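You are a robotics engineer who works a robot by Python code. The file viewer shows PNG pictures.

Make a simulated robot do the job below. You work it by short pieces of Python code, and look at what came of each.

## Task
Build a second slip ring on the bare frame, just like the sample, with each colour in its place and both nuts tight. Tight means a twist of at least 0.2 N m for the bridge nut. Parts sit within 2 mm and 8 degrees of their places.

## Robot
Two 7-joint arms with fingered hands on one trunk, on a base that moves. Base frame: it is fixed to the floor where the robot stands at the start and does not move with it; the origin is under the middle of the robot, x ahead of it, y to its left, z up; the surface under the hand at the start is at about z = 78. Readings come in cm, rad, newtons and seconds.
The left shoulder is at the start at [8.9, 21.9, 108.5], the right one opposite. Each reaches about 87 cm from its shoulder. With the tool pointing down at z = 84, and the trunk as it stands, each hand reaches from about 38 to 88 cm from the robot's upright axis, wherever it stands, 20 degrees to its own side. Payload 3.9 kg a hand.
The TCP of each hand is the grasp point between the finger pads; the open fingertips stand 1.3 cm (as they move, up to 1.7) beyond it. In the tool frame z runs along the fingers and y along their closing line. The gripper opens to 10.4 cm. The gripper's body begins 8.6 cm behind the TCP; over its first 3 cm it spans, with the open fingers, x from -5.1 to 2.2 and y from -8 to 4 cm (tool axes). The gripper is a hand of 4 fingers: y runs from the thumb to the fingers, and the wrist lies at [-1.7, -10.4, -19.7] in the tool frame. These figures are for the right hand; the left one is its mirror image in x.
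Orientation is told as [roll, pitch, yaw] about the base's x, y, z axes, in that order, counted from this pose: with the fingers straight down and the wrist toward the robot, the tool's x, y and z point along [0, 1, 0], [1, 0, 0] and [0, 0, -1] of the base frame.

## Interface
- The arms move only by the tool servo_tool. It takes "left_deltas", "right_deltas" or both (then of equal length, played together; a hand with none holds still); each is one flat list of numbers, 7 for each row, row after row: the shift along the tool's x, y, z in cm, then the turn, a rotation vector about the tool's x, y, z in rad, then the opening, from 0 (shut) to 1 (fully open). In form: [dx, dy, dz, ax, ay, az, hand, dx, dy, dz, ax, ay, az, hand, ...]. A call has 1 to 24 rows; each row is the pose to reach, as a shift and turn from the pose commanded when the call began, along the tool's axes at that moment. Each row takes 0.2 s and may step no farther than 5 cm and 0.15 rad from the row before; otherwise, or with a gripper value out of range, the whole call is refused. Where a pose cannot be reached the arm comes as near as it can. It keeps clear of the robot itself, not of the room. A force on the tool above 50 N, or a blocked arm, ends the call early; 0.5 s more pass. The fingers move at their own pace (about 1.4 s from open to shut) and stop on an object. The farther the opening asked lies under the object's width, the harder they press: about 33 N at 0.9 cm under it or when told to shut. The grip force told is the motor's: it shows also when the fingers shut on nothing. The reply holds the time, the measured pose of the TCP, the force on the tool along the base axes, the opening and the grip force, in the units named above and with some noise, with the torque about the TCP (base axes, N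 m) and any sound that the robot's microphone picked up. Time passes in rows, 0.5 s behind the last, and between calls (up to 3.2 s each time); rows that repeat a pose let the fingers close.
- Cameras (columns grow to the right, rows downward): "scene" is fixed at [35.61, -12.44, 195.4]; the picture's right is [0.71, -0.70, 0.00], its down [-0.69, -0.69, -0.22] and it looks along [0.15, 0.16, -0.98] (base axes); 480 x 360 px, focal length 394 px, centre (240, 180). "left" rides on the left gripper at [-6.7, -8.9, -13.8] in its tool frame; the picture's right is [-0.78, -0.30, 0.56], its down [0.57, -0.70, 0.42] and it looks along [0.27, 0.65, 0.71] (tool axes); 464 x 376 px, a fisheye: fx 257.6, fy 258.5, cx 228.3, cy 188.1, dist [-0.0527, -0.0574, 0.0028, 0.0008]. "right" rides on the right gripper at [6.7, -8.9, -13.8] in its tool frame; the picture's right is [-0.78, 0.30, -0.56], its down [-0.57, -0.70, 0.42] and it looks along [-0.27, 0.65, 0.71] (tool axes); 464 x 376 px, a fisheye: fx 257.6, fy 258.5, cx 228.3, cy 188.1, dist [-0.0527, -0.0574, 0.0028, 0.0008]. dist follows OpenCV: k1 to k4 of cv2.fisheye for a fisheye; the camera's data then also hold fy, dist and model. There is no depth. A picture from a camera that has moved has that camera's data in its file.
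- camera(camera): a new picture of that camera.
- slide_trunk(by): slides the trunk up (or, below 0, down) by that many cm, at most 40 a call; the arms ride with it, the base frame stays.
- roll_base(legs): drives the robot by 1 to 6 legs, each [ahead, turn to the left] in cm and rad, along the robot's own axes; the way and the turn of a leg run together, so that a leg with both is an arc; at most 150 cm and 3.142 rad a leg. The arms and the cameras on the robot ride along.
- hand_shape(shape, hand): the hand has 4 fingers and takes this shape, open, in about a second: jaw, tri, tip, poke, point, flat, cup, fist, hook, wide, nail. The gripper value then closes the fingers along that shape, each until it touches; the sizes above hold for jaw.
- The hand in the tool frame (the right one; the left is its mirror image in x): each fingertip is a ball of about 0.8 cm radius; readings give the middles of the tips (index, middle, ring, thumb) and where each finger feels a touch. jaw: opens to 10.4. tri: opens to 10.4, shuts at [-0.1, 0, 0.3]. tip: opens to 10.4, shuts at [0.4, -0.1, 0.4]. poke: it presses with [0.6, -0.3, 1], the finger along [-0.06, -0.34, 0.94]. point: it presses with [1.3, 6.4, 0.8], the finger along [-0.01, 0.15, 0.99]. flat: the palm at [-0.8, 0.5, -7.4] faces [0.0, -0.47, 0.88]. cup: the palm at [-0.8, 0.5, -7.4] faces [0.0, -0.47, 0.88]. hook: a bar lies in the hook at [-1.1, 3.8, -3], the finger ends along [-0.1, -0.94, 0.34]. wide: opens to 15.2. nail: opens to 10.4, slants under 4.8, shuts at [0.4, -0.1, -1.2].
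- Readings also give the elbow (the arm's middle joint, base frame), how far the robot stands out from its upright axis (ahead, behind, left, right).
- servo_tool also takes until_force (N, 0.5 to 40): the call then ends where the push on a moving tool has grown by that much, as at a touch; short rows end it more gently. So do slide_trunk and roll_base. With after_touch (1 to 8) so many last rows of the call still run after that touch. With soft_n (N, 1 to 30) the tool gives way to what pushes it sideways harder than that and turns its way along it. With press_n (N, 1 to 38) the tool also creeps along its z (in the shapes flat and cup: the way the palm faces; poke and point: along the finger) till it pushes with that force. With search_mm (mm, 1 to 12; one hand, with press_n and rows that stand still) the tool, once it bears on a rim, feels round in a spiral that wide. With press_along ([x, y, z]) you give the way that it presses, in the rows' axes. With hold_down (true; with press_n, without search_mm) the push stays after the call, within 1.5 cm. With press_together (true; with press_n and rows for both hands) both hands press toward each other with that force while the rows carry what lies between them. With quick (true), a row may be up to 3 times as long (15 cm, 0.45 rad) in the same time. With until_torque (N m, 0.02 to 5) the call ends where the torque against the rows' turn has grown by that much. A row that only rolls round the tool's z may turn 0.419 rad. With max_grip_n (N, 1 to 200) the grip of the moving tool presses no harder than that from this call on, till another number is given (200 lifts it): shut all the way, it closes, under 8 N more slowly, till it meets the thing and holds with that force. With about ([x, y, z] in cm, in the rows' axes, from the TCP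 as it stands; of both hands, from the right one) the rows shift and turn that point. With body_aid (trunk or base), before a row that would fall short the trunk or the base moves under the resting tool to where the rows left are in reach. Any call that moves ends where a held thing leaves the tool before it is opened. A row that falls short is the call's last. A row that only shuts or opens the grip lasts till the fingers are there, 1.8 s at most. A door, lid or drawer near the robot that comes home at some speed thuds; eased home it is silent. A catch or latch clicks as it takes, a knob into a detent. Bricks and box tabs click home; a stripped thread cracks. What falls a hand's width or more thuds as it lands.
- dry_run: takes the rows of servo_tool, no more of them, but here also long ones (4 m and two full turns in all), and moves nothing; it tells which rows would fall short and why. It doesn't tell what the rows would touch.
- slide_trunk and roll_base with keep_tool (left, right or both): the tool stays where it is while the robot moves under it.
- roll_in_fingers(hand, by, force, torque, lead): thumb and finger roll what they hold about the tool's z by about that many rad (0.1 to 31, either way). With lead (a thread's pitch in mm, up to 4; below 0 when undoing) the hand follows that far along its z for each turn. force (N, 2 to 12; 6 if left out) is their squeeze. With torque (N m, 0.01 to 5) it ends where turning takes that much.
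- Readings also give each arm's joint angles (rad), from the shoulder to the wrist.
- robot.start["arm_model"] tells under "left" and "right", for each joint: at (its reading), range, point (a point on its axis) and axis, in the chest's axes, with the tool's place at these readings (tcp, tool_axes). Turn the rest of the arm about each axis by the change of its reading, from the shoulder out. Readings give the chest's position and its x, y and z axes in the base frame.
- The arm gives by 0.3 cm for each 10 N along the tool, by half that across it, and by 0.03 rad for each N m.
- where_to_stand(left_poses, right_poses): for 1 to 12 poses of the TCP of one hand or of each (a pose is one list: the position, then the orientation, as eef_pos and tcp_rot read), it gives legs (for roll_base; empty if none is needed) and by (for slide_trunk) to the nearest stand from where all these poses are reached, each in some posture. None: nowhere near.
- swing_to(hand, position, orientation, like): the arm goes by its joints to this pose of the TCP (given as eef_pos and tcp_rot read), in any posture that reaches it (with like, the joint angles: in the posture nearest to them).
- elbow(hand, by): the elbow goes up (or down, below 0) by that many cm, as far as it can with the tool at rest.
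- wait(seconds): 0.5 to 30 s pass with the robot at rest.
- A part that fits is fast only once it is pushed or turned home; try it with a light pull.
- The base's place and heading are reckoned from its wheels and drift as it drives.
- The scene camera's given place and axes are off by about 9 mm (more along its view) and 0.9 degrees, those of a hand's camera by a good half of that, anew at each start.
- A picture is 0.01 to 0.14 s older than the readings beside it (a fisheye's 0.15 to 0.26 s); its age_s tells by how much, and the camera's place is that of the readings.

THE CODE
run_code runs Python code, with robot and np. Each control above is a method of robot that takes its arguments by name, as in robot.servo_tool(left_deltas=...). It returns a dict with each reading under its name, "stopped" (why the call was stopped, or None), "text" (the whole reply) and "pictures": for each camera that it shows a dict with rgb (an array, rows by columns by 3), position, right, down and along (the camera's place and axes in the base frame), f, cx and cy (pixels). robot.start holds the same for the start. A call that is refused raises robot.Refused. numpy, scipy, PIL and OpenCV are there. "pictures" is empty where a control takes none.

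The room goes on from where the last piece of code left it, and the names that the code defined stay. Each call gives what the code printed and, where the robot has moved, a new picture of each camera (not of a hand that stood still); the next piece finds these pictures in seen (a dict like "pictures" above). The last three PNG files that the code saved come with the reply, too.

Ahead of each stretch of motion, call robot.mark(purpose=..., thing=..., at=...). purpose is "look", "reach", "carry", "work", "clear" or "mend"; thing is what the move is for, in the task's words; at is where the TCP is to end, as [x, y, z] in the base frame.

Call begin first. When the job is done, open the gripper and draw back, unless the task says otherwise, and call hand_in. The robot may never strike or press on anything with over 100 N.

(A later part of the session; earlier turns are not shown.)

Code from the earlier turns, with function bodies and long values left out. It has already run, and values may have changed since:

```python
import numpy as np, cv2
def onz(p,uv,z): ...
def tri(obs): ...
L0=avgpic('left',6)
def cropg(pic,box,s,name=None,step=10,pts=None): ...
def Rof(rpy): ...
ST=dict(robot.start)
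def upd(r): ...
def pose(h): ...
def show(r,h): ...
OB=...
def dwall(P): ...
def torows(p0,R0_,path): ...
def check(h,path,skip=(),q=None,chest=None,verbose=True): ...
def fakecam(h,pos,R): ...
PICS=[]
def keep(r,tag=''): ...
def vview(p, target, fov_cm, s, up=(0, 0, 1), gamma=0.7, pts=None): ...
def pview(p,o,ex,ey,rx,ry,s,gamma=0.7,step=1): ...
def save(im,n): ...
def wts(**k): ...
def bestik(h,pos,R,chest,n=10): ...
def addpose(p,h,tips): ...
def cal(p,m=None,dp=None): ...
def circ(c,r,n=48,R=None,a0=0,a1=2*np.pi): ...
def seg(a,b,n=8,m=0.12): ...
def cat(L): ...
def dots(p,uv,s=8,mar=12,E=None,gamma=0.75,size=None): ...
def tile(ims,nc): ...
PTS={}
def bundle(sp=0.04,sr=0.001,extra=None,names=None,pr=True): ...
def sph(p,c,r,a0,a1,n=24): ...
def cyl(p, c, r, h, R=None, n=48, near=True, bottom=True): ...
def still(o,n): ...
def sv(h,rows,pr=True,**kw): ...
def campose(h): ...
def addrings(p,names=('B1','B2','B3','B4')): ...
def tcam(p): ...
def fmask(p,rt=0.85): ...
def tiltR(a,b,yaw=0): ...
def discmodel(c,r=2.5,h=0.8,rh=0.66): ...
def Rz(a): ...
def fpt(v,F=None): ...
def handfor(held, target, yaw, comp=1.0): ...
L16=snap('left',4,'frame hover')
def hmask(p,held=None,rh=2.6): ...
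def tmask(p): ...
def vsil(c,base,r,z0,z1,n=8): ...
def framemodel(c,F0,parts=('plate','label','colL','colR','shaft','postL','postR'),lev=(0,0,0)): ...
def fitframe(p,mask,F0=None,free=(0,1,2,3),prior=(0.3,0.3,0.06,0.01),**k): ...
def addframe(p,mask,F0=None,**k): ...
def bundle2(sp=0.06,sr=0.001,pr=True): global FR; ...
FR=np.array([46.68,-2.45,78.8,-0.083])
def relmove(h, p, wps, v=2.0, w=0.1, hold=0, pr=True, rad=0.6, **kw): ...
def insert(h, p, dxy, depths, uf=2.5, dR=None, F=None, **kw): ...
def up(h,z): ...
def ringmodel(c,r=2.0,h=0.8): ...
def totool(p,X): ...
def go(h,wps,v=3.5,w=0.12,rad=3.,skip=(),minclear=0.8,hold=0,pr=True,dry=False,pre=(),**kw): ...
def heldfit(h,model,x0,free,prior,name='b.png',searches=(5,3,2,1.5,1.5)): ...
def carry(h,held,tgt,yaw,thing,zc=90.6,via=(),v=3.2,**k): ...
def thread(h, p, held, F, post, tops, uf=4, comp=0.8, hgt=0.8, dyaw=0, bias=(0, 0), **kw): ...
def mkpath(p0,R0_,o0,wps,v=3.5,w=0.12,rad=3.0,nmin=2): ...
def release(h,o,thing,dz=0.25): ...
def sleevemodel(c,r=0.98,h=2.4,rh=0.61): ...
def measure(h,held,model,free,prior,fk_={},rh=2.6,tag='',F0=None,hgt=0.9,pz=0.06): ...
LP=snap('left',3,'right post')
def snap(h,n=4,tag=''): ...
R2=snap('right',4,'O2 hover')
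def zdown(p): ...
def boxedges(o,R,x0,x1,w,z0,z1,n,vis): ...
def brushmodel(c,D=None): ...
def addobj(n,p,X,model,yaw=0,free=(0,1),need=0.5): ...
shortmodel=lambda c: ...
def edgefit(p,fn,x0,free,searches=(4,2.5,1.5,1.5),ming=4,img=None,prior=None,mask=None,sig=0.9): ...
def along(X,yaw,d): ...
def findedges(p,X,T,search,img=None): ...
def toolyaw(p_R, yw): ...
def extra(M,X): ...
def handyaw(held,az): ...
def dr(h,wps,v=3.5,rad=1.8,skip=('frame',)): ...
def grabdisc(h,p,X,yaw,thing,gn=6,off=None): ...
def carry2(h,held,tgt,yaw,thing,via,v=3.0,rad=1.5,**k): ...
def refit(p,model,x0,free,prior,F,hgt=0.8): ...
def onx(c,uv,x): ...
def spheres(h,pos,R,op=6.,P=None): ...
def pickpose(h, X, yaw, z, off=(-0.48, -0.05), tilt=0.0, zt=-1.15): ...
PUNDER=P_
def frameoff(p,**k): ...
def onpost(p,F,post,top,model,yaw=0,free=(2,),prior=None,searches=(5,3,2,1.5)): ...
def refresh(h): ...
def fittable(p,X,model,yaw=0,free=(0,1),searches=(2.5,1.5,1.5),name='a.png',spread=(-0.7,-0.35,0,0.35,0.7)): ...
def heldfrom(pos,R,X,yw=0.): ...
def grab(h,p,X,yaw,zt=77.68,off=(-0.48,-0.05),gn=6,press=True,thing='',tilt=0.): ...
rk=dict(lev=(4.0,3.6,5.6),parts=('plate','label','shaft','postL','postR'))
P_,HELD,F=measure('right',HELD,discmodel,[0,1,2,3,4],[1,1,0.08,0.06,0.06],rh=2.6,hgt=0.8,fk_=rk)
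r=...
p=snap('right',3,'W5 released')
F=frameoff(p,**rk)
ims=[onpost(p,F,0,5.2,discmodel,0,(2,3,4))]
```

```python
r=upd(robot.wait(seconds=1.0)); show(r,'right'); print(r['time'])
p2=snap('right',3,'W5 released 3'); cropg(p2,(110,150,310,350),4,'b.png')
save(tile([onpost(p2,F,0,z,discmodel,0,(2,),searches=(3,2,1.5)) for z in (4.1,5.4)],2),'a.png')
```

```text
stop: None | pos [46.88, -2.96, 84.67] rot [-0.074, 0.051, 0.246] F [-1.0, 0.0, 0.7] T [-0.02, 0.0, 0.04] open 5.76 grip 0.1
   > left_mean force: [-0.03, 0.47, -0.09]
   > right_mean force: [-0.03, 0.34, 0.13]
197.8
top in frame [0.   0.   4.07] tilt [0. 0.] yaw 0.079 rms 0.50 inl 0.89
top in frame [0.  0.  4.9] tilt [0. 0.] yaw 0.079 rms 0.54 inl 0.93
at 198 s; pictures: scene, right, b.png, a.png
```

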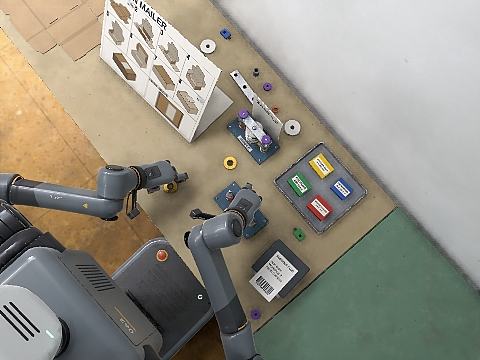

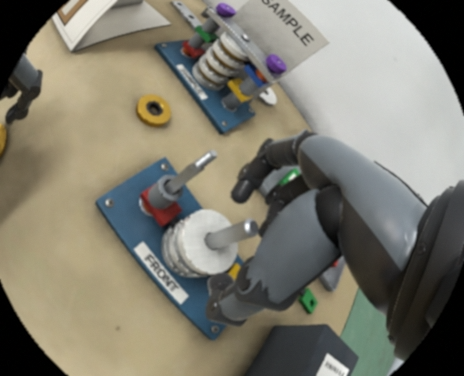

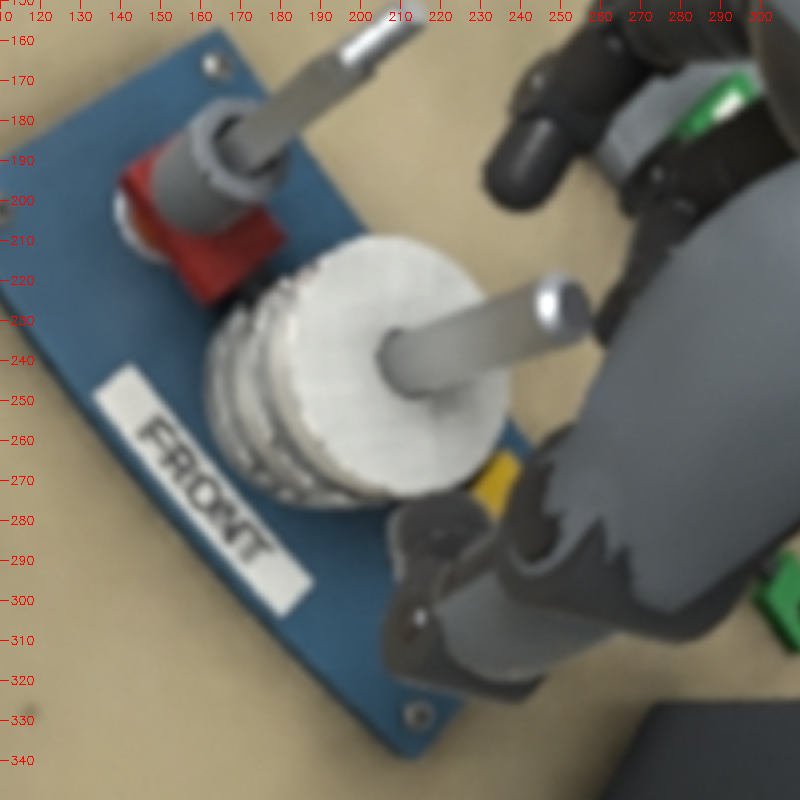

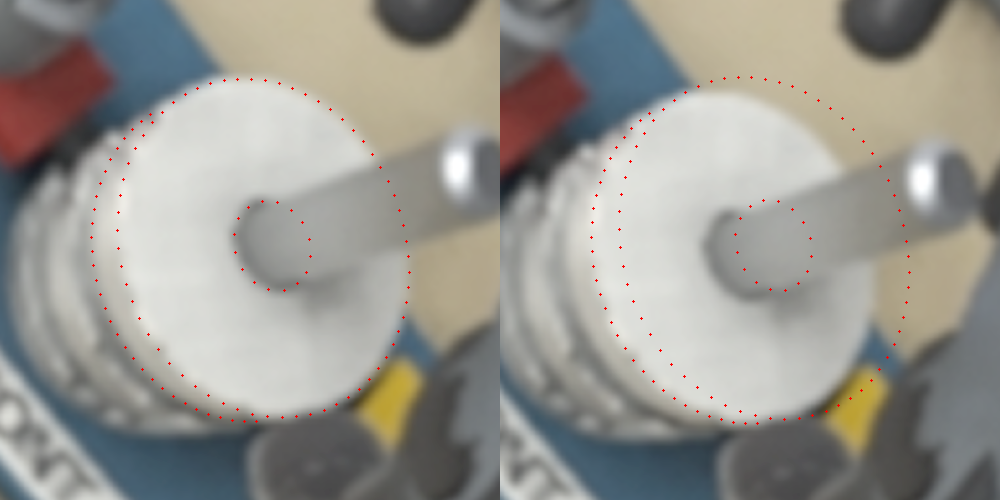

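```python
print('far face bottom',onz(cal(L16),[(351.7,158.5)],77.97).round(2),onz(cal(LP),[(322,184.5)],77.97).round(2))
print(tri([(cal(L16),np.array((351.7,158.5))),(cal(LP),np.array((322,184.5)))]))
c=tcam(R2); print('index PIP, DIP at 3.1 cm',onx(c,[(261.5,151),(241,180)],1.85).round(2),'outer edge',onx(c,[(263,143),(268,143)],1.3).round(2))
cropg(R2,(215,125,300,225),9,'a.png')
print(ST['right_joint angles'],ST['right_elbow'])
OB['printer']=([37,-29.3,77],[48.3,-16.0,86.6])
GR=PTS['green'].copy(); GP=along(GR,1.45,0.5)
for yaw in (2.89,):
    ph,Rh=pickpose('right',GP,yaw,80.8,off=(-0.42,-0.15))
    wps=[up('right',91),([50,-9,92],Rof([0,0,1.2]),0.4),([54,-17,91],Rof([0,0,2.3]),0.3),(ph+[0.3,0,7],Rh,0.29),(ph,Rh,0.29),(ph-[0,0,3.1],Rh,0.29)]
    print(yaw,dr('right',wps))
    print([ (round(m,2),q.round(2)) for m,q in bestik('right',ph-[0,0,3.1],Rh,ST['chest position'],12)][:6])
```

```text
far face bottom [[ 47.98 -16.27  77.97]] [[ 47.78 -16.12  77.97]]
(array([ 47.99920548, -16.26490567,  77.72246746]), [array([0.1, 0.9]), array([-0.1, -1.1])])
index PIP, DIP at 3.1 cm [[ 1.85  5.71 -3.27]
 [ 1.85  3.59 -1.66]] outer edge [[ 1.3   8.68 -1.89]
 [ 1.3   7.83 -2.8 ]]
[0.314, 0.471, -0.92, 2.089, 0.049, -1.506, 0.836] [18.21, -32.62, 95.5]
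2.89 (29, {'printer': 0.3, 'tray': -0.5}, 'every row is in reach')
[(np.float64(0.35), array([ 1.14,  0.57, -1.57,  0.61, -1.12,  1.66,  0.43])), (np.float64(0.24), array([ 1.03,  0.54, -1.19,  0.59, -1.47,  1.76,  0.45])), (np.float64(0.21), array([ 1.  ,  0.52, -1.08,  0.59, -1.58,  1.79,  0.45])), (np.float64(0.15), array([ 1.45, -0.25,  2.16,  1.04,  1.4 ,  1.72, -0.31])), (np.float64(0.14), array([ 0.93,  0.47, -0.8 ,  0.6 , -1.84,  1.87,  0.44])), (np.float64(0.11), array([ 0.87,  0.5 , -0.83,  1.04,  1.44, -1.9 , -2.29]))]
at 198 s; pictures: scene, a.png
```

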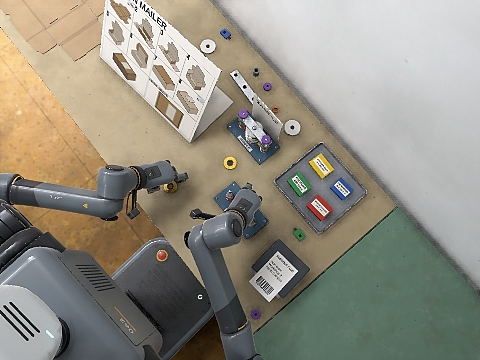

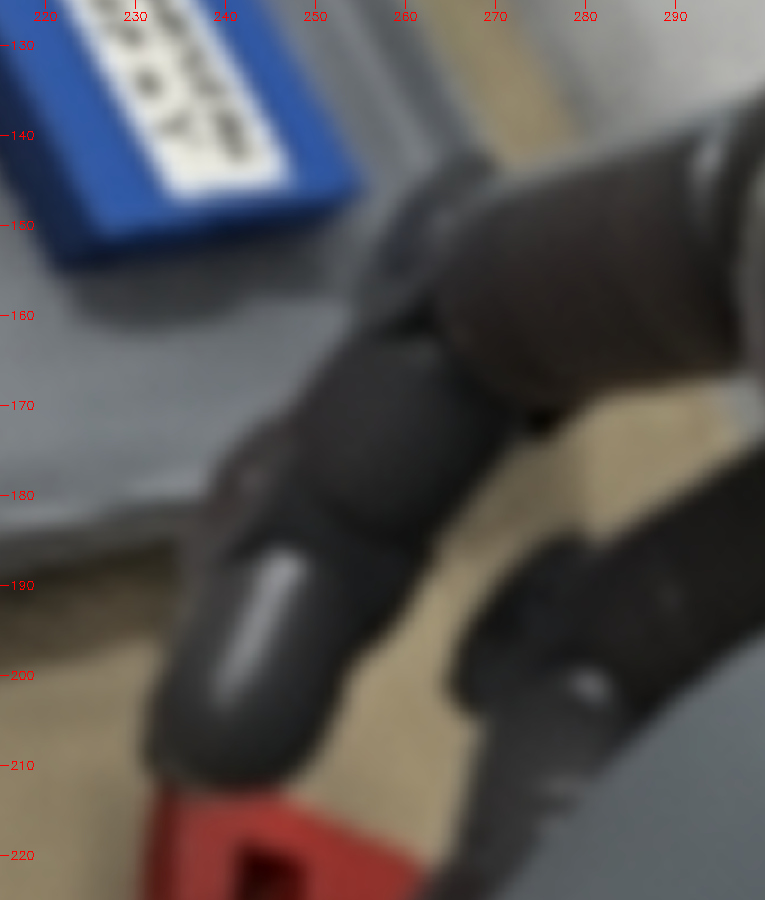

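```python
PRH=[p for p in PICS if p.get('tag')=='red hover'][0]
rows_=[]
for z in (78.8,79.5,80.2):
    rows_.append(np.concatenate([pview(cal(p),[0,0,z],[0,-1,0],[1,0,0],(16,26),(52,62),30,gamma=0.8)[:300,:300] for p in (L0,L16,R2,PRH)],1))
save(np.concatenate(rows_,0),'a.png')
```

```text
at 198 s; pictures: a.png
```

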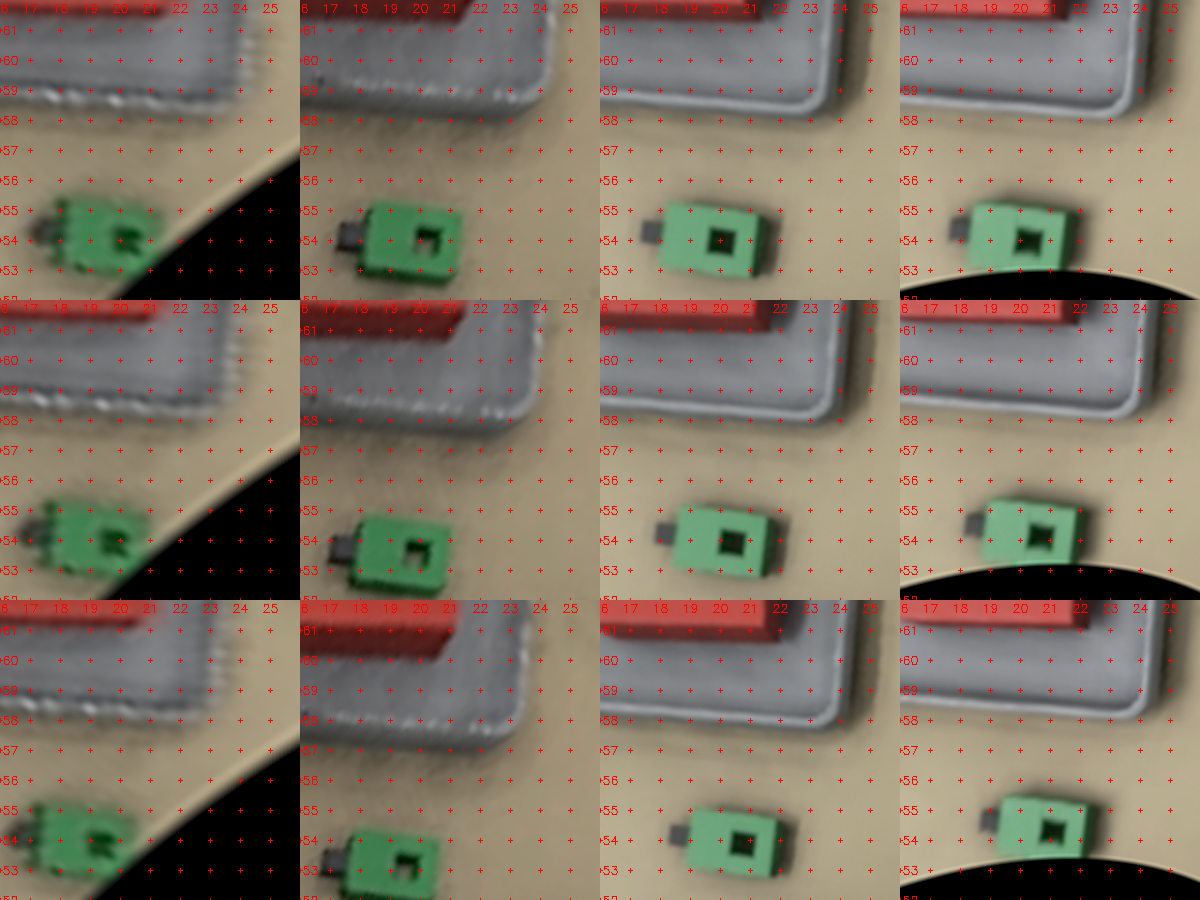

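```python
OB['tray']=([58.2,-24.6,77],[80.5,-3,79.6]); OB['boxes']=([61,-22.5,77],[78,-5.5,80.8])
GR=np.array([53.92,-20.15,78.76]); GC=along(GR,1.45,0.875)
ph,Rh=pickpose('right',GC,1.285,80.9,off=(-0.47,-0.08))
robot.mark(purpose='reach',thing='green brush',at=[float(ph[0]),float(ph[1]),77.7])
r=go('right',[up('right',90.6),([51,-11,90.3],Rof([0,0,0.85]),0.46),(ph+[0,0.5,4.5],Rh,0.46),(ph,Rh,0.46)],rad=1.5,skip=('frame',),v=3.2,hold=1)
PG=snap('right',4,'green hover'); XG,ywG=fittable(PG,GR,brushmodel,1.45,(0,1,5))
```

```text
n 15 ikerr 0.00 {'printer': 2.8, 'tray': 3.6, 'label': 6.2, 'boxes': 3.8} q [ 0.39  0.81 -0.5   1.72  1.35 -1.17 -0.8 ]
stop: None | pos [54.53, -19.59, 81.16] rot [-0.002, 0.002, 1.28] F [-0.3, 0.8, 0.6] T [-0.05, 0.01, -0.02] open 4.74 grip 0.0
   > right joints allow a turn about the tool's z of: [2.967, -2.618]
part [ 53.62 -20.27  78.76] yaw 1.436 rms 0.44 inl 0.95 tool [ 0.52 -0.96  2.46]
at 201 s; pictures: scene, right, a.png
```

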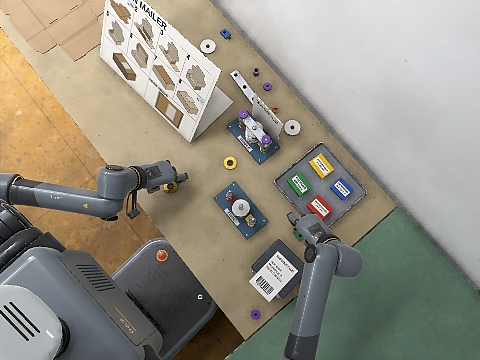

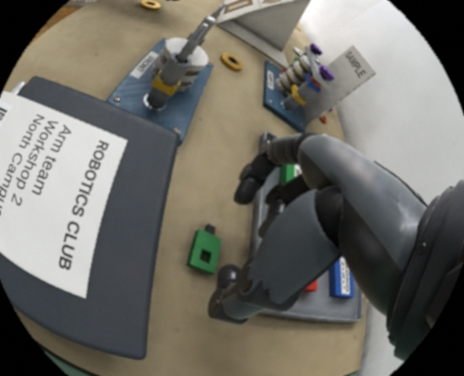

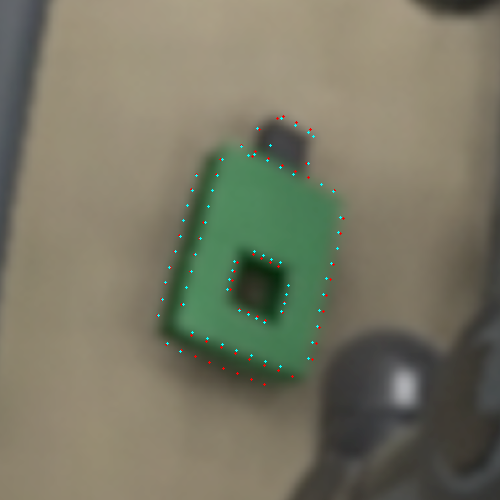

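```python
P_=snap('left',4,'B3 hover')
X,_=fittable(P_,[*PTS['B3'][:2],78.74],ringmodel,name='c.png')
r=grab('left',P_,X,-0.3,off=(-0.4,0.05),gn=6,thing='brass ring 3')
p,HELD=heldfit('left',ringmodel,[-0.35,0,r['left_eef_pos'][2]-78.74,0,0],[0,1,2],[1,1,0.06,.2,.2])
assert r['left_gripper_force']>4 and 3.2<r['left_opening']<3.8
HELD[2]+=0.1; HELD[3]=-0.08
r=carry2('left',HELD,[0,0,9.95],-0.35,'brass ring 3',[(38.5,12,84),(42.5,3,90.2),(46,-0.8,90)],hold=1)
lk=dict(lev=(4.0,4.4,5.6),parts=('plate','label','shaft','postL','postR'))
P_,HELD,F=measure('left',HELD,ringmodel,[0,1,2,3,4],[1,1,0.1,0.08,0.08],rh=2.1,hgt=0.8,fk_=lk)
```

```text
part [36.36 17.64 78.74] yaw 0.000 rms 0.37 inl 0.90 tool [-0.55  0.18  1.92]
down [36.4, 17.81, 77.96] [0.0, 0.6, -0.6] None
stop: None | pos [36.32, 18.01, 77.42] rot [-0.005, 0.004, -0.296] F [-0.6, 0.3, 3.0] T [0.0, -0.01, 0.02] open 3.56 grip 5.7
   > left_mean force: [-0.33, 0.24, 1.59]
   > left_touch: [[-0.95, 1.88, -1.09], -, -, [-0.05, -1.96, -1.16]]
   > right_mean force: [-0.06, -0.09, -0.02]
   > left joints allow a turn about the tool's z of: [5.061, -1.92]
   tips [[-0.86, 2.46, -1.27], [1.13, -0.33, -5.75], [2.97, -0.52, -6.41], [0.02, -2.62, -1.31]]
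held [-0.29  -0.063 -1.331  0.     0.   ] rms 0.39 inl 0.86
n 16 ikerr 0.00 {} q [ 0.44  0.41 -0.93  2.07  0.2  -1.54  0.82]
stop: None | pos [46.7, -2.31, 87.57] rot [-0.002, 0.077, -0.354] F [0.9, 0.3, -0.9] T [-0.02, 0.02, -0.01] open 3.36 grip 6.0
   > left_touch: [[-0.76, 1.78, -1.01], -, -, [0.41, -2.04, -0.57]]
   > left joints allow a turn about the tool's z of: [4.014, -0.873]
held [-0.251 -0.268 -1.198 -0.111  0.028] rms 0.36 inl 0.82 | frame [46.804 -2.392 78.821 -0.081] prior [46.75 -2.29 78.83 -0.08] rms 0.26 inl 0.96
   part top in frame [-0.24 -0.1   9.88] bottom [-0.21 -0.08  9.08] axis [-0.041 -0.019  0.999] yaw rel 1.298
at 209 s; pictures: scene, left, c.png, b.png, a.png
```

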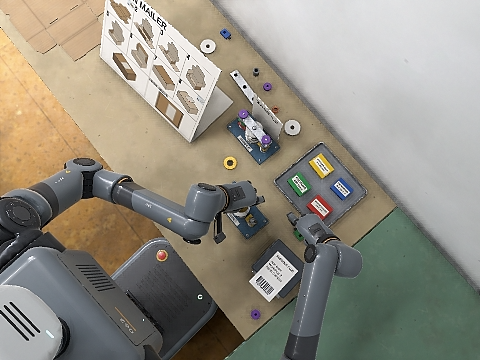

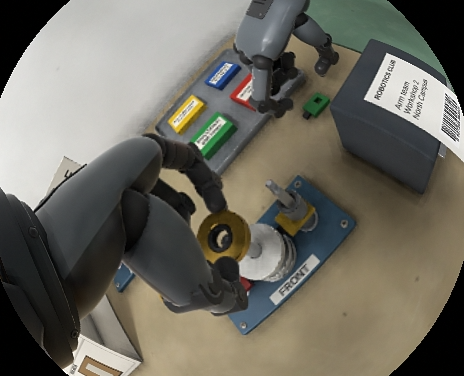

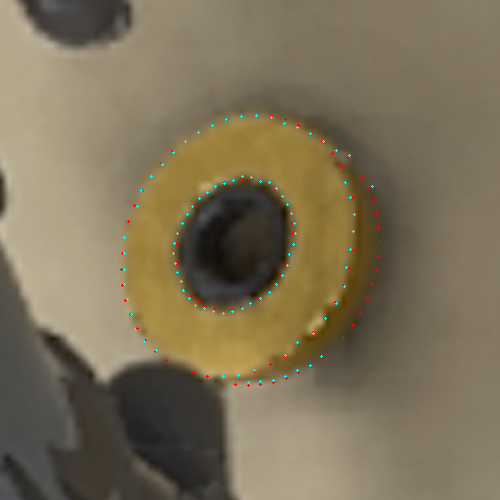

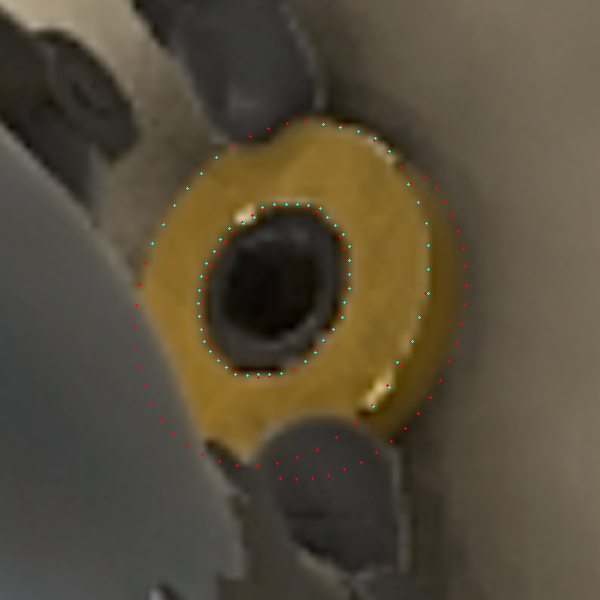

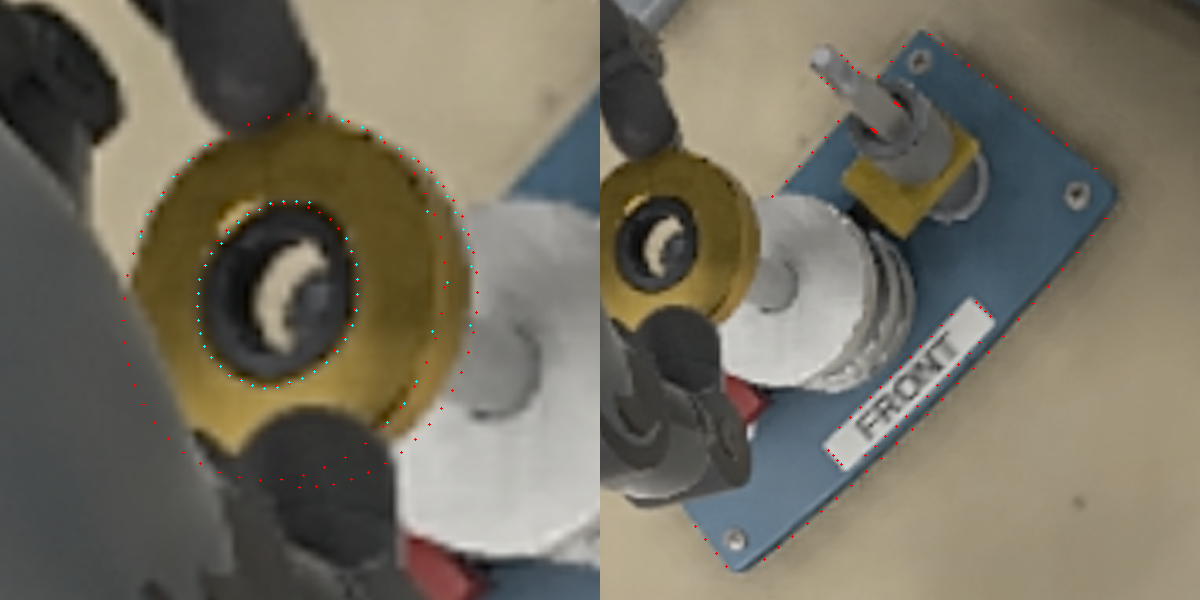

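```python
HELD=refit(P_,ringmodel,[-0.2,-0.15,-1.05,-0.1,0.02],[0,1,2,3,4],[1,1,0.06,0.06,0.06],F)
r=thread('left',P_,HELD,F,0,[9.65,9.45,9.25,9.05,8.8,8.4,7.9,7.3,6.9,6.7],comp=0.6)
def release(h,o,thing,dz=0.25,n=3):
    p,R=pose(h); robot.mark(purpose='clear',thing=thing,at=[float(p[0]),float(p[1]),90.])
    return sv(h,[*(R.T@[0,0,dz]),0,0,0,o]*n,pr=False)
if r['left_eef_pos'][2]<85.2:
    r=release('left',0.46,'brass ring 3',dz=0.3); show(r,'left')
p=snap('left',3,'ring3 released'); F=frameoff(p,**lk); save(onpost(p,F,0,4.9,ringmodel,0,(0,1,2)),'a.png')
```

```text
refit [-0.165 -0.162 -1.048 -0.135  0.007] rms 0.44 inl 0.91 bottom in frame [-0.08 -0.05  8.92]
stop: None | pos [46.84, -2.1, 84.68] rot [-0.001, 0.109, -0.352] F [-1.9, -0.9, 0.2] T [0.04, 0.04, 0.02] open 3.35 grip 6.0
   > left_touch: [[-0.74, 1.86, -0.86], -, -, [0.29, -2.01, -0.65]]
   > left joints allow a turn about the tool's z of: [4.014, -1.047]
   tips [[-0.87, 2.36, -1.31], [1.13, -0.33, -5.75], [2.98, -0.33, -6.42], [0.02, -2.62, -1.31]]
stop: None | pos [46.94, -1.86, 84.93] rot [-0.001, 0.109, -0.352] F [-0.5, -0.8, 0.8] T [0.0, 0.02, -0.01] open 4.73 grip 0.1
   > left_mean force: [-0.27, -0.35, -0.4]
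   > right_mean force: [0.2, 0.24, -0.16]
   > left joints allow a turn about the tool's z of: [4.014, -1.047]
top in frame [-0.01 -0.06  4.99] tilt [0. 0.] yaw 0.081 rms 0.47 inl 0.65
at 212 s; pictures: scene, left, a.png
```

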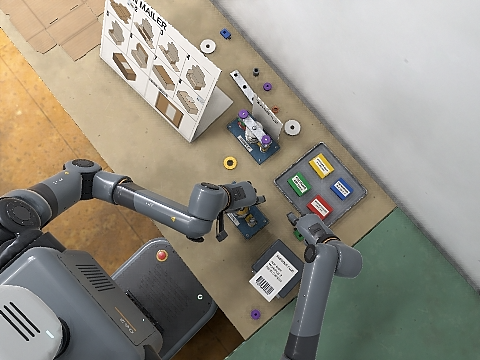

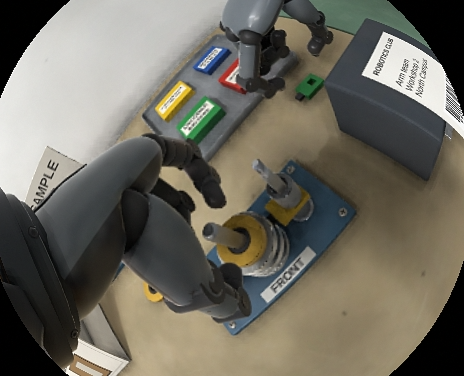

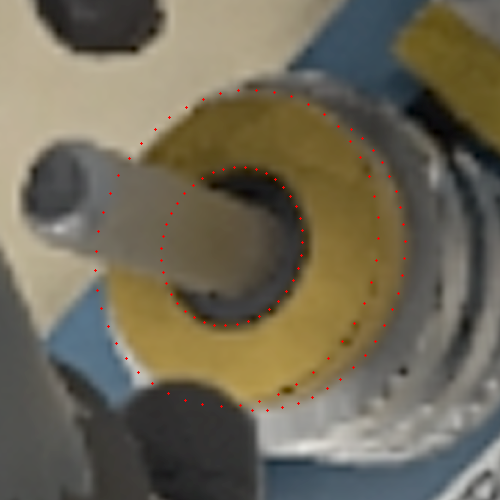

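```python
robot.mark(purpose='clear',thing='brass ring 3',at=[43.,36.,95.])
r=go('left',[up('left',90.8),([47,10,93],Rof([0,0,-0.15]),0.5),([43,36,95],Rof([0,0,0.3]),0.55)],rad=2,skip=('frame',),v=4)
PG=snap('right',4,'green hover'); XG,ywG=fittable(PG,[*XG[:2],78.7],brushmodel,1.44,(0,1,5),name='c.png')
t=PG['tips']; print(t, PG['pos'],PG['read'])
```

```text
n 14 ikerr 0.00 {} q [-0.25  0.61  0.11  2.47  0.35 -1.59  0.59]
stop: None | pos [43.05, 36.1, 94.88] rot [-0.001, 0.005, 0.295] F [0.1, 0.9, 0.7] T [-0.04, 0.01, -0.02] open 5.73 grip 0.1
   > left joints allow a turn about the tool's z of: [4.189, -0.698]
part [ 53.88 -20.02  78.7 ] yaw 1.444 rms 0.30 inl 0.99 tool [ 0.36 -0.67  2.54]
[[ 1.04  3.06 -1.26]
 [-1.18 -0.3  -4.63]
 [-2.94 -0.76 -5.42]
 [-0.01 -3.16 -1.27]] [ 54.40974286 -19.47756296  81.23942733] [ 54.55 -19.56  81.18]
at 215 s; pictures: scene, left, c.png
```

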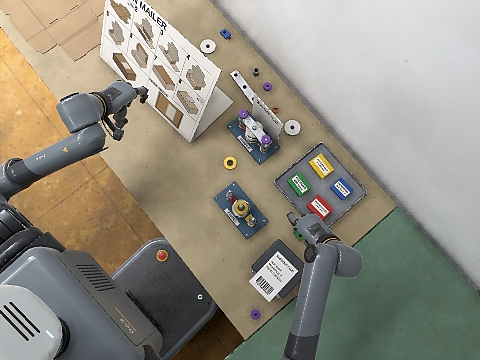

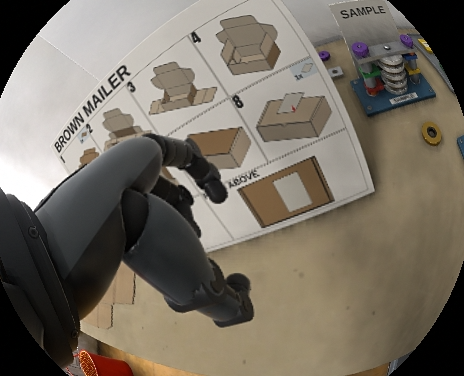

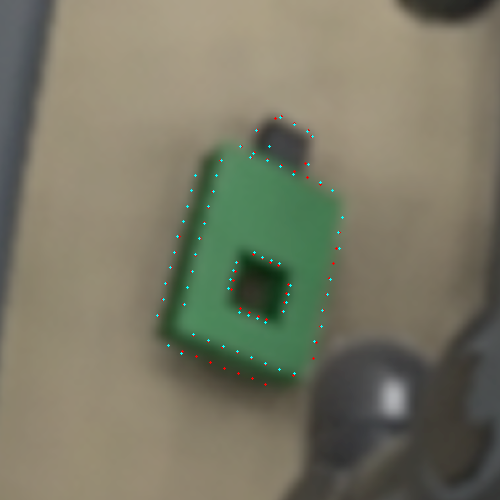

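```python
r=grab('right',PG,along(XG,ywG,0.875),1.275,off=(-0.46,-0.07),gn=5,thing='green brush')
pos,R=pose('right'); x0=heldfrom(pos,R,XG,ywG)
p,HELD=heldfit('right',brushmodel,x0,[0,1,2,5],[1,1,0.05,.1,.1,0.3]); print(x0.round(2))
print('red thing',onz(cal(snap('left',1)),[(95,365),(120,372),(80,355)],20).round(0))
```

```text
down [54.62, -19.15, 77.58] [0.1, -0.2, 1.6] [None, None, None, [0.65, -2.77, -0.34]]
stop: None | pos [54.55, -19.17, 77.53] rot [-0.002, 0.0, 1.28] F [0.4, 0.5, 2.1] T [0.04, 0.01, 0.0] open 3.56 grip 4.6
   > left_mean force: [0.03, 0.12, 0.03]
   > right_mean force: [0.05, 0.12, 2.32]
   > right_touch: [[0.85, 1.85, -0.98], -, -, [0.11, -2.08, -1.3]]
   > right joints allow a turn about the tool's z of: [3.142, -2.618]
   tips [[0.94, 2.37, -1.15], [-1.14, -0.45, -5.27], [-2.96, -0.73, -6.04], [0.03, -2.74, -1.34]]
held [ 0.188 -0.91  -1.161  0.     0.002 -1.385] rms 0.37 inl 0.93
[ 0.4  -1.01 -1.17  0.    0.   -1.41]
red thing [[ -5. 215.  20.]
 [  0. 174.  20.]
 [ -4. 249.  20.]]
at 219 s; pictures: scene, right, b.png
```

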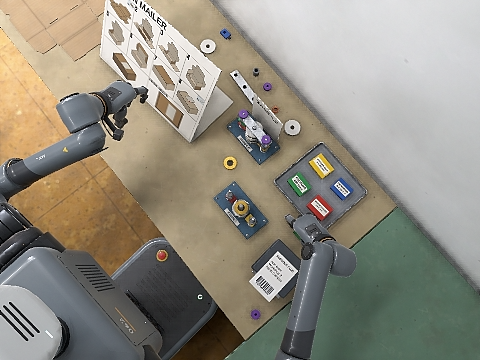

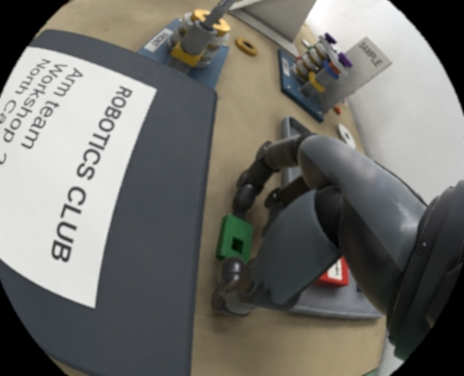

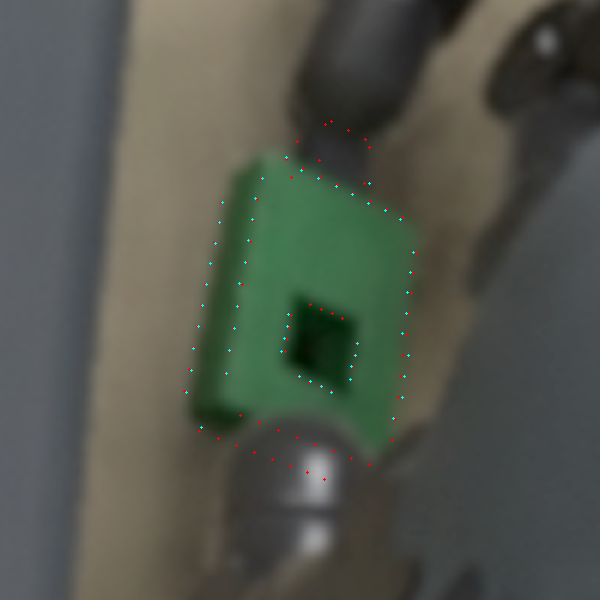

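```python
Rs=Rof([0,0,-0.45]); ps=np.array([36.,-1.,77.85])
robot.mark(purpose='carry',thing='green brush',at=[36.,-1.,77.6])
r=go('right',[([54,-17,85],Rof([0,0,1.1]),0),([49,-12.5,90],Rof([0,0,0.6]),0),([41,-8,88],Rof([0,0,0.05]),0),(ps+[0.3,-0.5,3.5],Rs,0),(ps+[0,0,0.5],Rs,0)],pre=(0.5,1.3,2.2),rad=2,v=3.2,w=0.135)
assert r['right_gripper_force']>3 and r['right_opening']>3
d=r['right_eef_pos'][2]-77.5
r=sv('right',sum([[0,0,d*k,0,0,0,0] for k in (0.4,0.7,0.9,1.05)],[]),until_force=3)
pos,R=pose('right'); Rw=R@tiltR(*HELD[3:6]); XG=pos+R@HELD[:3]; ywG=float(np.arctan2(Rw[1,0],Rw[0,0])); print(XG,ywG)
robot.mark(purpose='reach',thing='green brush',at=[float(XG[0]),float(XG[1]),77.7])
r=sv('right',[0,0,-0.1,0,0,0,0.46]*3,pr=False,max_grip_n=9)
yh=ywG+np.pi/2-0.14
ph,Rh=pickpose('right',along(XG,ywG,0.5),yh,80.3,off=(-0.45,-0.12))
r=go('right',[up('right',79.9),(ph,Rh,0.32)],rad=0.6,v=2,w=0.14,hold=2)
P_=snap('right',4,'green hover 2'); XG,ywG=fittable(P_,[*XG[:2],78.72],brushmodel,ywG,(0,1,5))
```

```text
n 20 ikerr 0.00 {'frame': 1.1, 'printer': 2.4, 'tray': 1.4, 'label': 4.2, 'boxes': 1.7} q [-0.02  0.24 -1.13  1.96 -0.57 -1.72  1.49]
stop: None | pos [35.9, -0.76, 78.21] rot [-0.002, 0.006, -0.453] F [-0.3, -0.7, 0.1] T [-0.01, 0.02, 0.03] open 3.27 grip 4.9
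   > right_touch: [[0.4, 1.9, -0.44], -, -, [0.02, -1.92, -1.02]]
   > right joints allow a turn about the tool's z of: [0.524, -5.76]
stop: stopped in row 3 (right hand): the force on the tool changed by as much as was asked; the commanded pose now lies on the row's line, as far along as the tool got | pos [36.0, -0.96, 77.96] rot [0.0, 0.006, -0.453] F [-0.6, -0.6, 1.1] T [0.03, -0.02, -0.01] open 3.3 grip 5.4
   > right_touch: [[0.43, 1.89, -0.4], -, -, [0.1, -2.07, -1.1]]
   > right joints allow a turn about the tool's z of: [0.524, -5.76]
   > stopped in row 3 (right hand): the force on the tool changed by as much as was asked; the commanded pose now lies on the row's line, as far along as the tool got
   tips [[0.93, 2.34, -1.17], [-1.09, -0.33, -5.5], [-2.99, -0.51, -6.32], [0.05, -2.61, -1.33]]
[35.26999177 -0.39595735 79.12613317] -0.26728058472709876
n 17 ikerr 0.00 {'frame': 3.9, 'label': 7.7} q [ 0.4   0.9  -1.18  2.29  0.53 -0.9   0.26]
stop: None | pos [36.34, -0.71, 80.36] rot [0.0, 0.001, 1.16] F [0.5, -0.7, 0.6] T [0.02, -0.01, -0.01] open 3.3 grip 0.0
   > left_mean force: [0.37, 0.08, 0.03]
   > right_mean force: [0.12, -0.04, 0.36]
   > right joints allow a turn about the tool's z of: [2.094, -4.014]
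part [35.16 -0.07 78.72] yaw -0.300 rms 0.36 inl 0.99 tool [1.11 0.04 1.69]
at 229 s; pictures: scene, right, a.png
```

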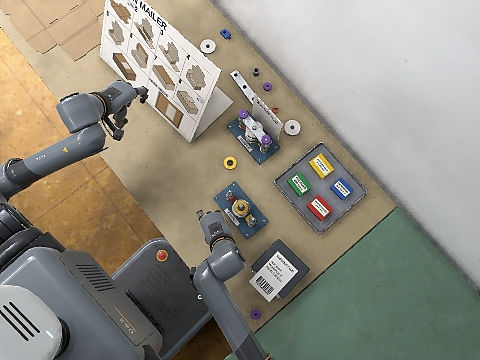

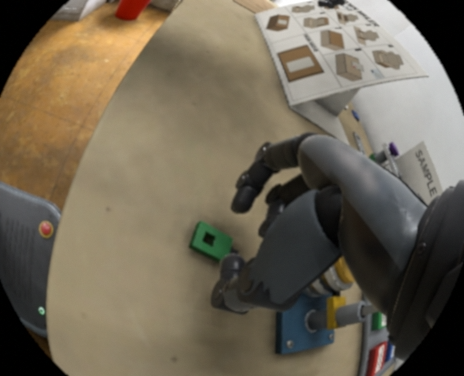

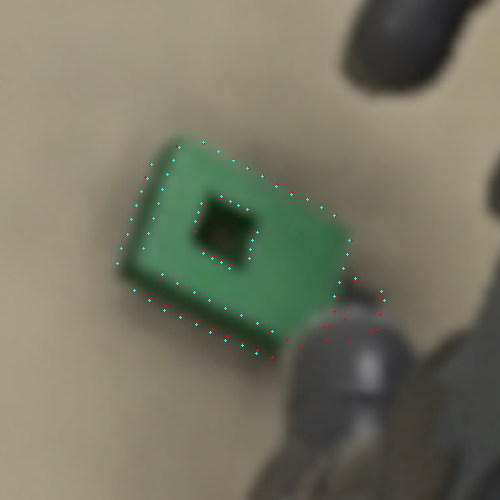

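```python
r=grab('right',P_,along(XG,ywG,0.5),ywG+np.pi/2-0.14,off=(-0.45,-0.12),gn=7,thing='green brush')
pos,R=pose('right'); x0=heldfrom(pos,R,XG,ywG); x0[2]=(x0[2]-1.12)/2
p,HELD=heldfit('right',brushmodel,x0,[0,1,2,5],[1,1,0.04,.1,.1,0.3])
assert r['right_gripper_force']>4 and 1.5<r['right_opening']<2.1
yh=handyaw(HELD,FR[3]-np.pi/2); print(yh)
r=carry2('right',HELD,[0,5,10.95],yh,'green brush',[(37.5,0,84),(41.5,1,90),(45.5,1.5,90.3)],hold=2,w=0.135)
rk=dict(lev=(4.0,5.0,5.6),parts=('plate','label','shaft','postL','postR'))
P_,HELD,F=measure('right',HELD,brushmodel,[0,1,2,3,4,5],[1,1,0.06,0.1,0.1,0.3],rh=2.0,hgt=0.8,fk_=rk)
```

```text
down [36.29, -0.41, 77.95] [-0.4, 0.9, -0.2] None
stop: None | pos [36.16, -0.41, 77.51] rot [0.001, 0.001, 1.135] F [-1.0, -0.3, 3.3] T [0.05, -0.01, -0.01] open 1.77 grip 6.9
   > left_mean force: [-0.14, -0.06, -0.16]
   > right_mean force: [0.11, -0.01, 2.15]
   > right_touch: [[0.62, 0.92, -0.89], -, -, [0.21, -1.27, -1.08]]
   > right joints allow a turn about the tool's z of: [2.094, -4.189]
   tips [[0.76, 1.48, -1.19], [-1.07, -0.32, -5.47], [-3.01, -0.61, -6.27], [0.0, -1.86, -1.34]]
held [ 0.862 -0.231 -1.16  -0.001 -0.001 -2.958] rms 0.39 inl 0.98
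-0.2643160634132933
n 19 ikerr 0.00 {'printer': 7.2, 'label': 5.8} q [ 0.42  0.21 -0.99  1.95 -0.17 -1.84  1.3 ]
stop: None | pos [47.12, 1.58, 88.54] rot [-0.003, -0.004, -0.266] F [0.6, -0.4, 0.2] T [0.04, -0.01, 0.0] open 1.72 grip 7.3
   > left_mean force: [0.21, -0.09, -0.06]
   > right_mean force: [0.55, -0.22, 0.1]
   > right_touch: [[0.65, 0.86, -1.11], -, -, [0.25, -1.27, -1.21]]
   > right joints allow a turn about the tool's z of: [0.349, -4.712]
held [ 0.872 -0.22  -1.148 -0.02   0.025 -2.945] rms 0.39 inl 0.89 | frame [46.77  -2.36  78.948 -0.08 ] prior [46.76 -2.25 78.93 -0.08] rms 0.24 inl 1.00
   part top in frame [ 0.09  4.96 10.85] bottom [ 0.12  4.97 10.05] axis [-0.03  -0.018  0.999] yaw rel -1.560
at 237 s; pictures: scene, right, b.png, a.png
```

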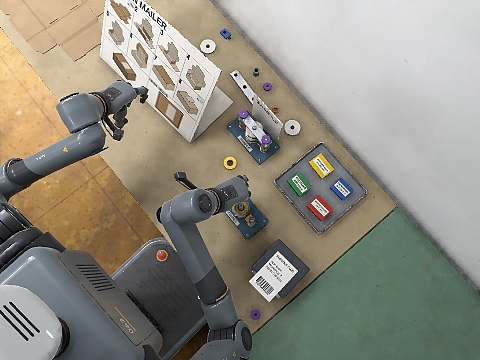

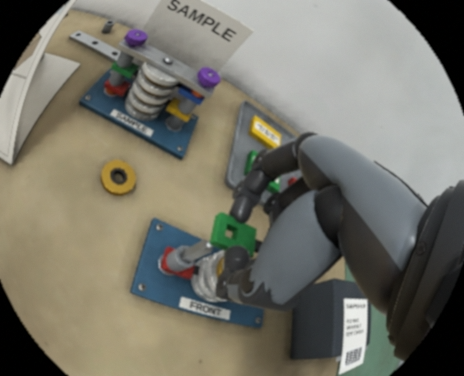

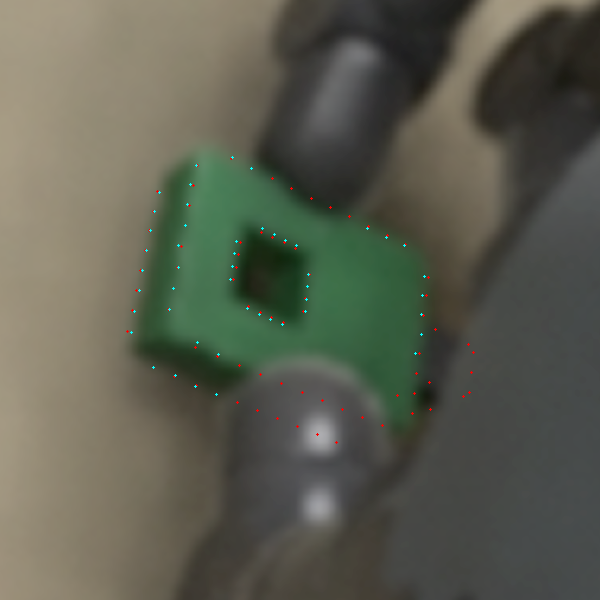

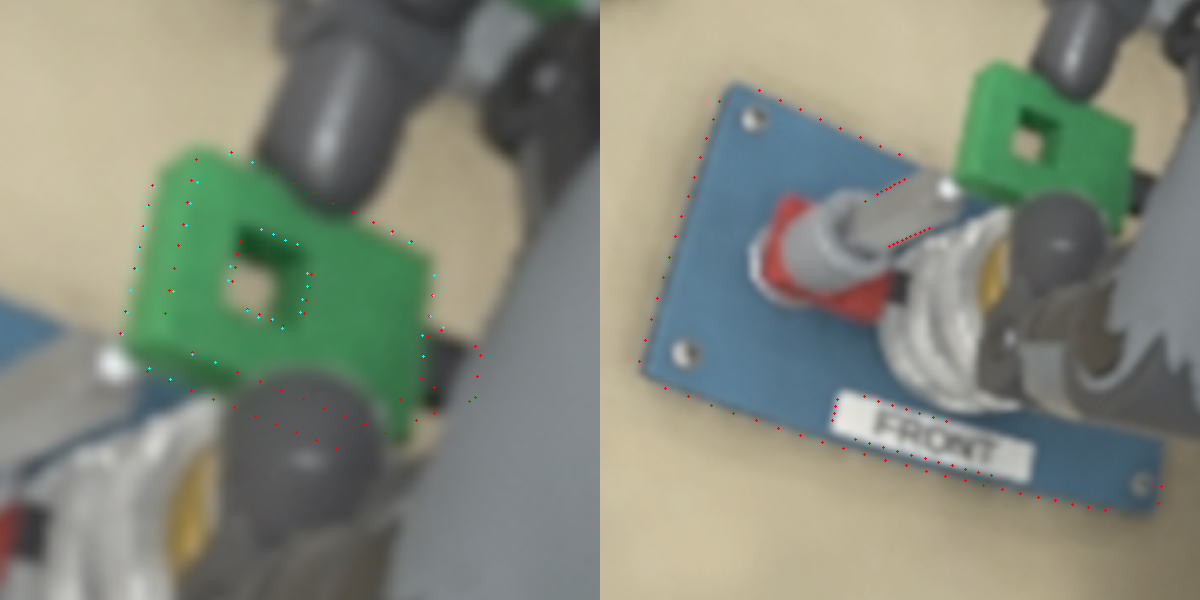

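```python
r=thread('right',P_,HELD,F,5,[10.65,10.4,10.15,9.9,9.5,9.1,8.75,8.5,8.25,8.0,7.7,7.3,7.0],comp=0.5,dyaw=-0.008)
if r['right_eef_pos'][2]<85.4:
    r=release('right',0.33,'green brush',dz=0.1,n=4); show(r,'right')
p=snap('right',3,'green released'); F=frameoff(p,**rk); save(onpost(p,F,5,4.9,brushmodel,FR[3]-np.pi/2,(2,5),searches=(3,2,1.5)),'a.png')
# what lies under the table, from the picture taken at the yellow brush
c=cal(PUNDER); print(c['position'].round(1))
for nm,uv in (('rail mid',(120,277)),('rail near edge',(115,284)),('rail at leg',(200,316)),('foot',(171,318)),('base front',(120,308)),('base corner',(170,340)),('base left',(41,335)),('side rail',(240,350))):
    print(nm,[onz(c,uv,z)[0].round(1).tolist() for z in (0,15,25,35,70)])
```

```text
stop: None | pos [47.05, 1.82, 84.75] rot [-0.013, 0.014, -0.275] F [0.4, -1.8, 0.7] T [0.02, 0.0, -0.05] open 1.73 grip 6.7
   > right_touch: [[0.68, 0.89, -1.13], -, -, [0.05, -1.27, -1.13]]
   > right joints allow a turn about the tool's z of: [0.524, -4.712]
   tips [[0.76, 1.48, -1.19], [-1.08, -0.22, -5.71], [-3.03, -0.42, -6.56], [-0.01, -1.83, -1.39]]
stop: None | pos [46.95, 1.89, 84.81] rot [-0.013, 0.014, -0.275] F [0.7, -0.2, 0.1] T [0.03, -0.02, 0.01] open 3.47 grip 0.0
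   > left_mean force: [0.19, 0.01, -0.1]
   > right_mean force: [-0.12, -0.2, -0.19]
   > right joints allow a turn about the tool's z of: [0.524, -4.712]
top in frame [0. 5. 5.] tilt [0. 0.] yaw -1.594 rms 0.45 inl 0.67
[19.7 11.6 94.9]
rail mid [[38.4, 0.1, 0.0], [35.4, 1.9, 15.0], [33.5, 3.1, 25.0], [31.5, 4.4, 35.0], [24.6, 8.6, 70.0]]
rail near edge [[34.9, 1.0, 0.0], [32.5, 2.6, 15.0], [30.9, 3.8, 25.0], [29.3, 4.9, 35.0], [23.7, 8.8, 70.0]]
rail at leg [[36.5, -35.6, 0.0], [33.8, -28.1, 15.0], [32.1, -23.2, 25.0], [30.3, -18.2, 35.0], [24.1, -0.8, 70.0]]
foot [[31.4, -23.8, 0.0], [29.5, -18.2, 15.0], [28.3, -14.5, 25.0], [27.1, -10.8, 35.0], [22.7, 2.3, 70.0]]
base front [[27.0, -3.8, 0.0], [25.8, -1.4, 15.0], [25.1, 0.3, 25.0], [24.3, 1.9, 35.0], [21.6, 7.6, 70.0]]
base corner [[22.2, -26.0, 0.0], [21.8, -20.0, 15.0], [21.5, -16.1, 25.0], [21.2, -12.1, 35.0], [20.3, 1.7, 70.0]]
base left [[-3.9, 23.5, 0.0], [-0.2, 21.6, 15.0], [2.3, 20.4, 25.0], [4.8, 19.1, 35.0], [13.5, 14.7, 70.0]]
side rail [[25.8, -59.1, 0.0], [24.9, -48.0, 15.0], [24.2, -40.5, 25.0], [23.6, -33.1, 35.0], [21.3, -7.0, 70.0]]
at 241 s; pictures: scene, right, a.png
```

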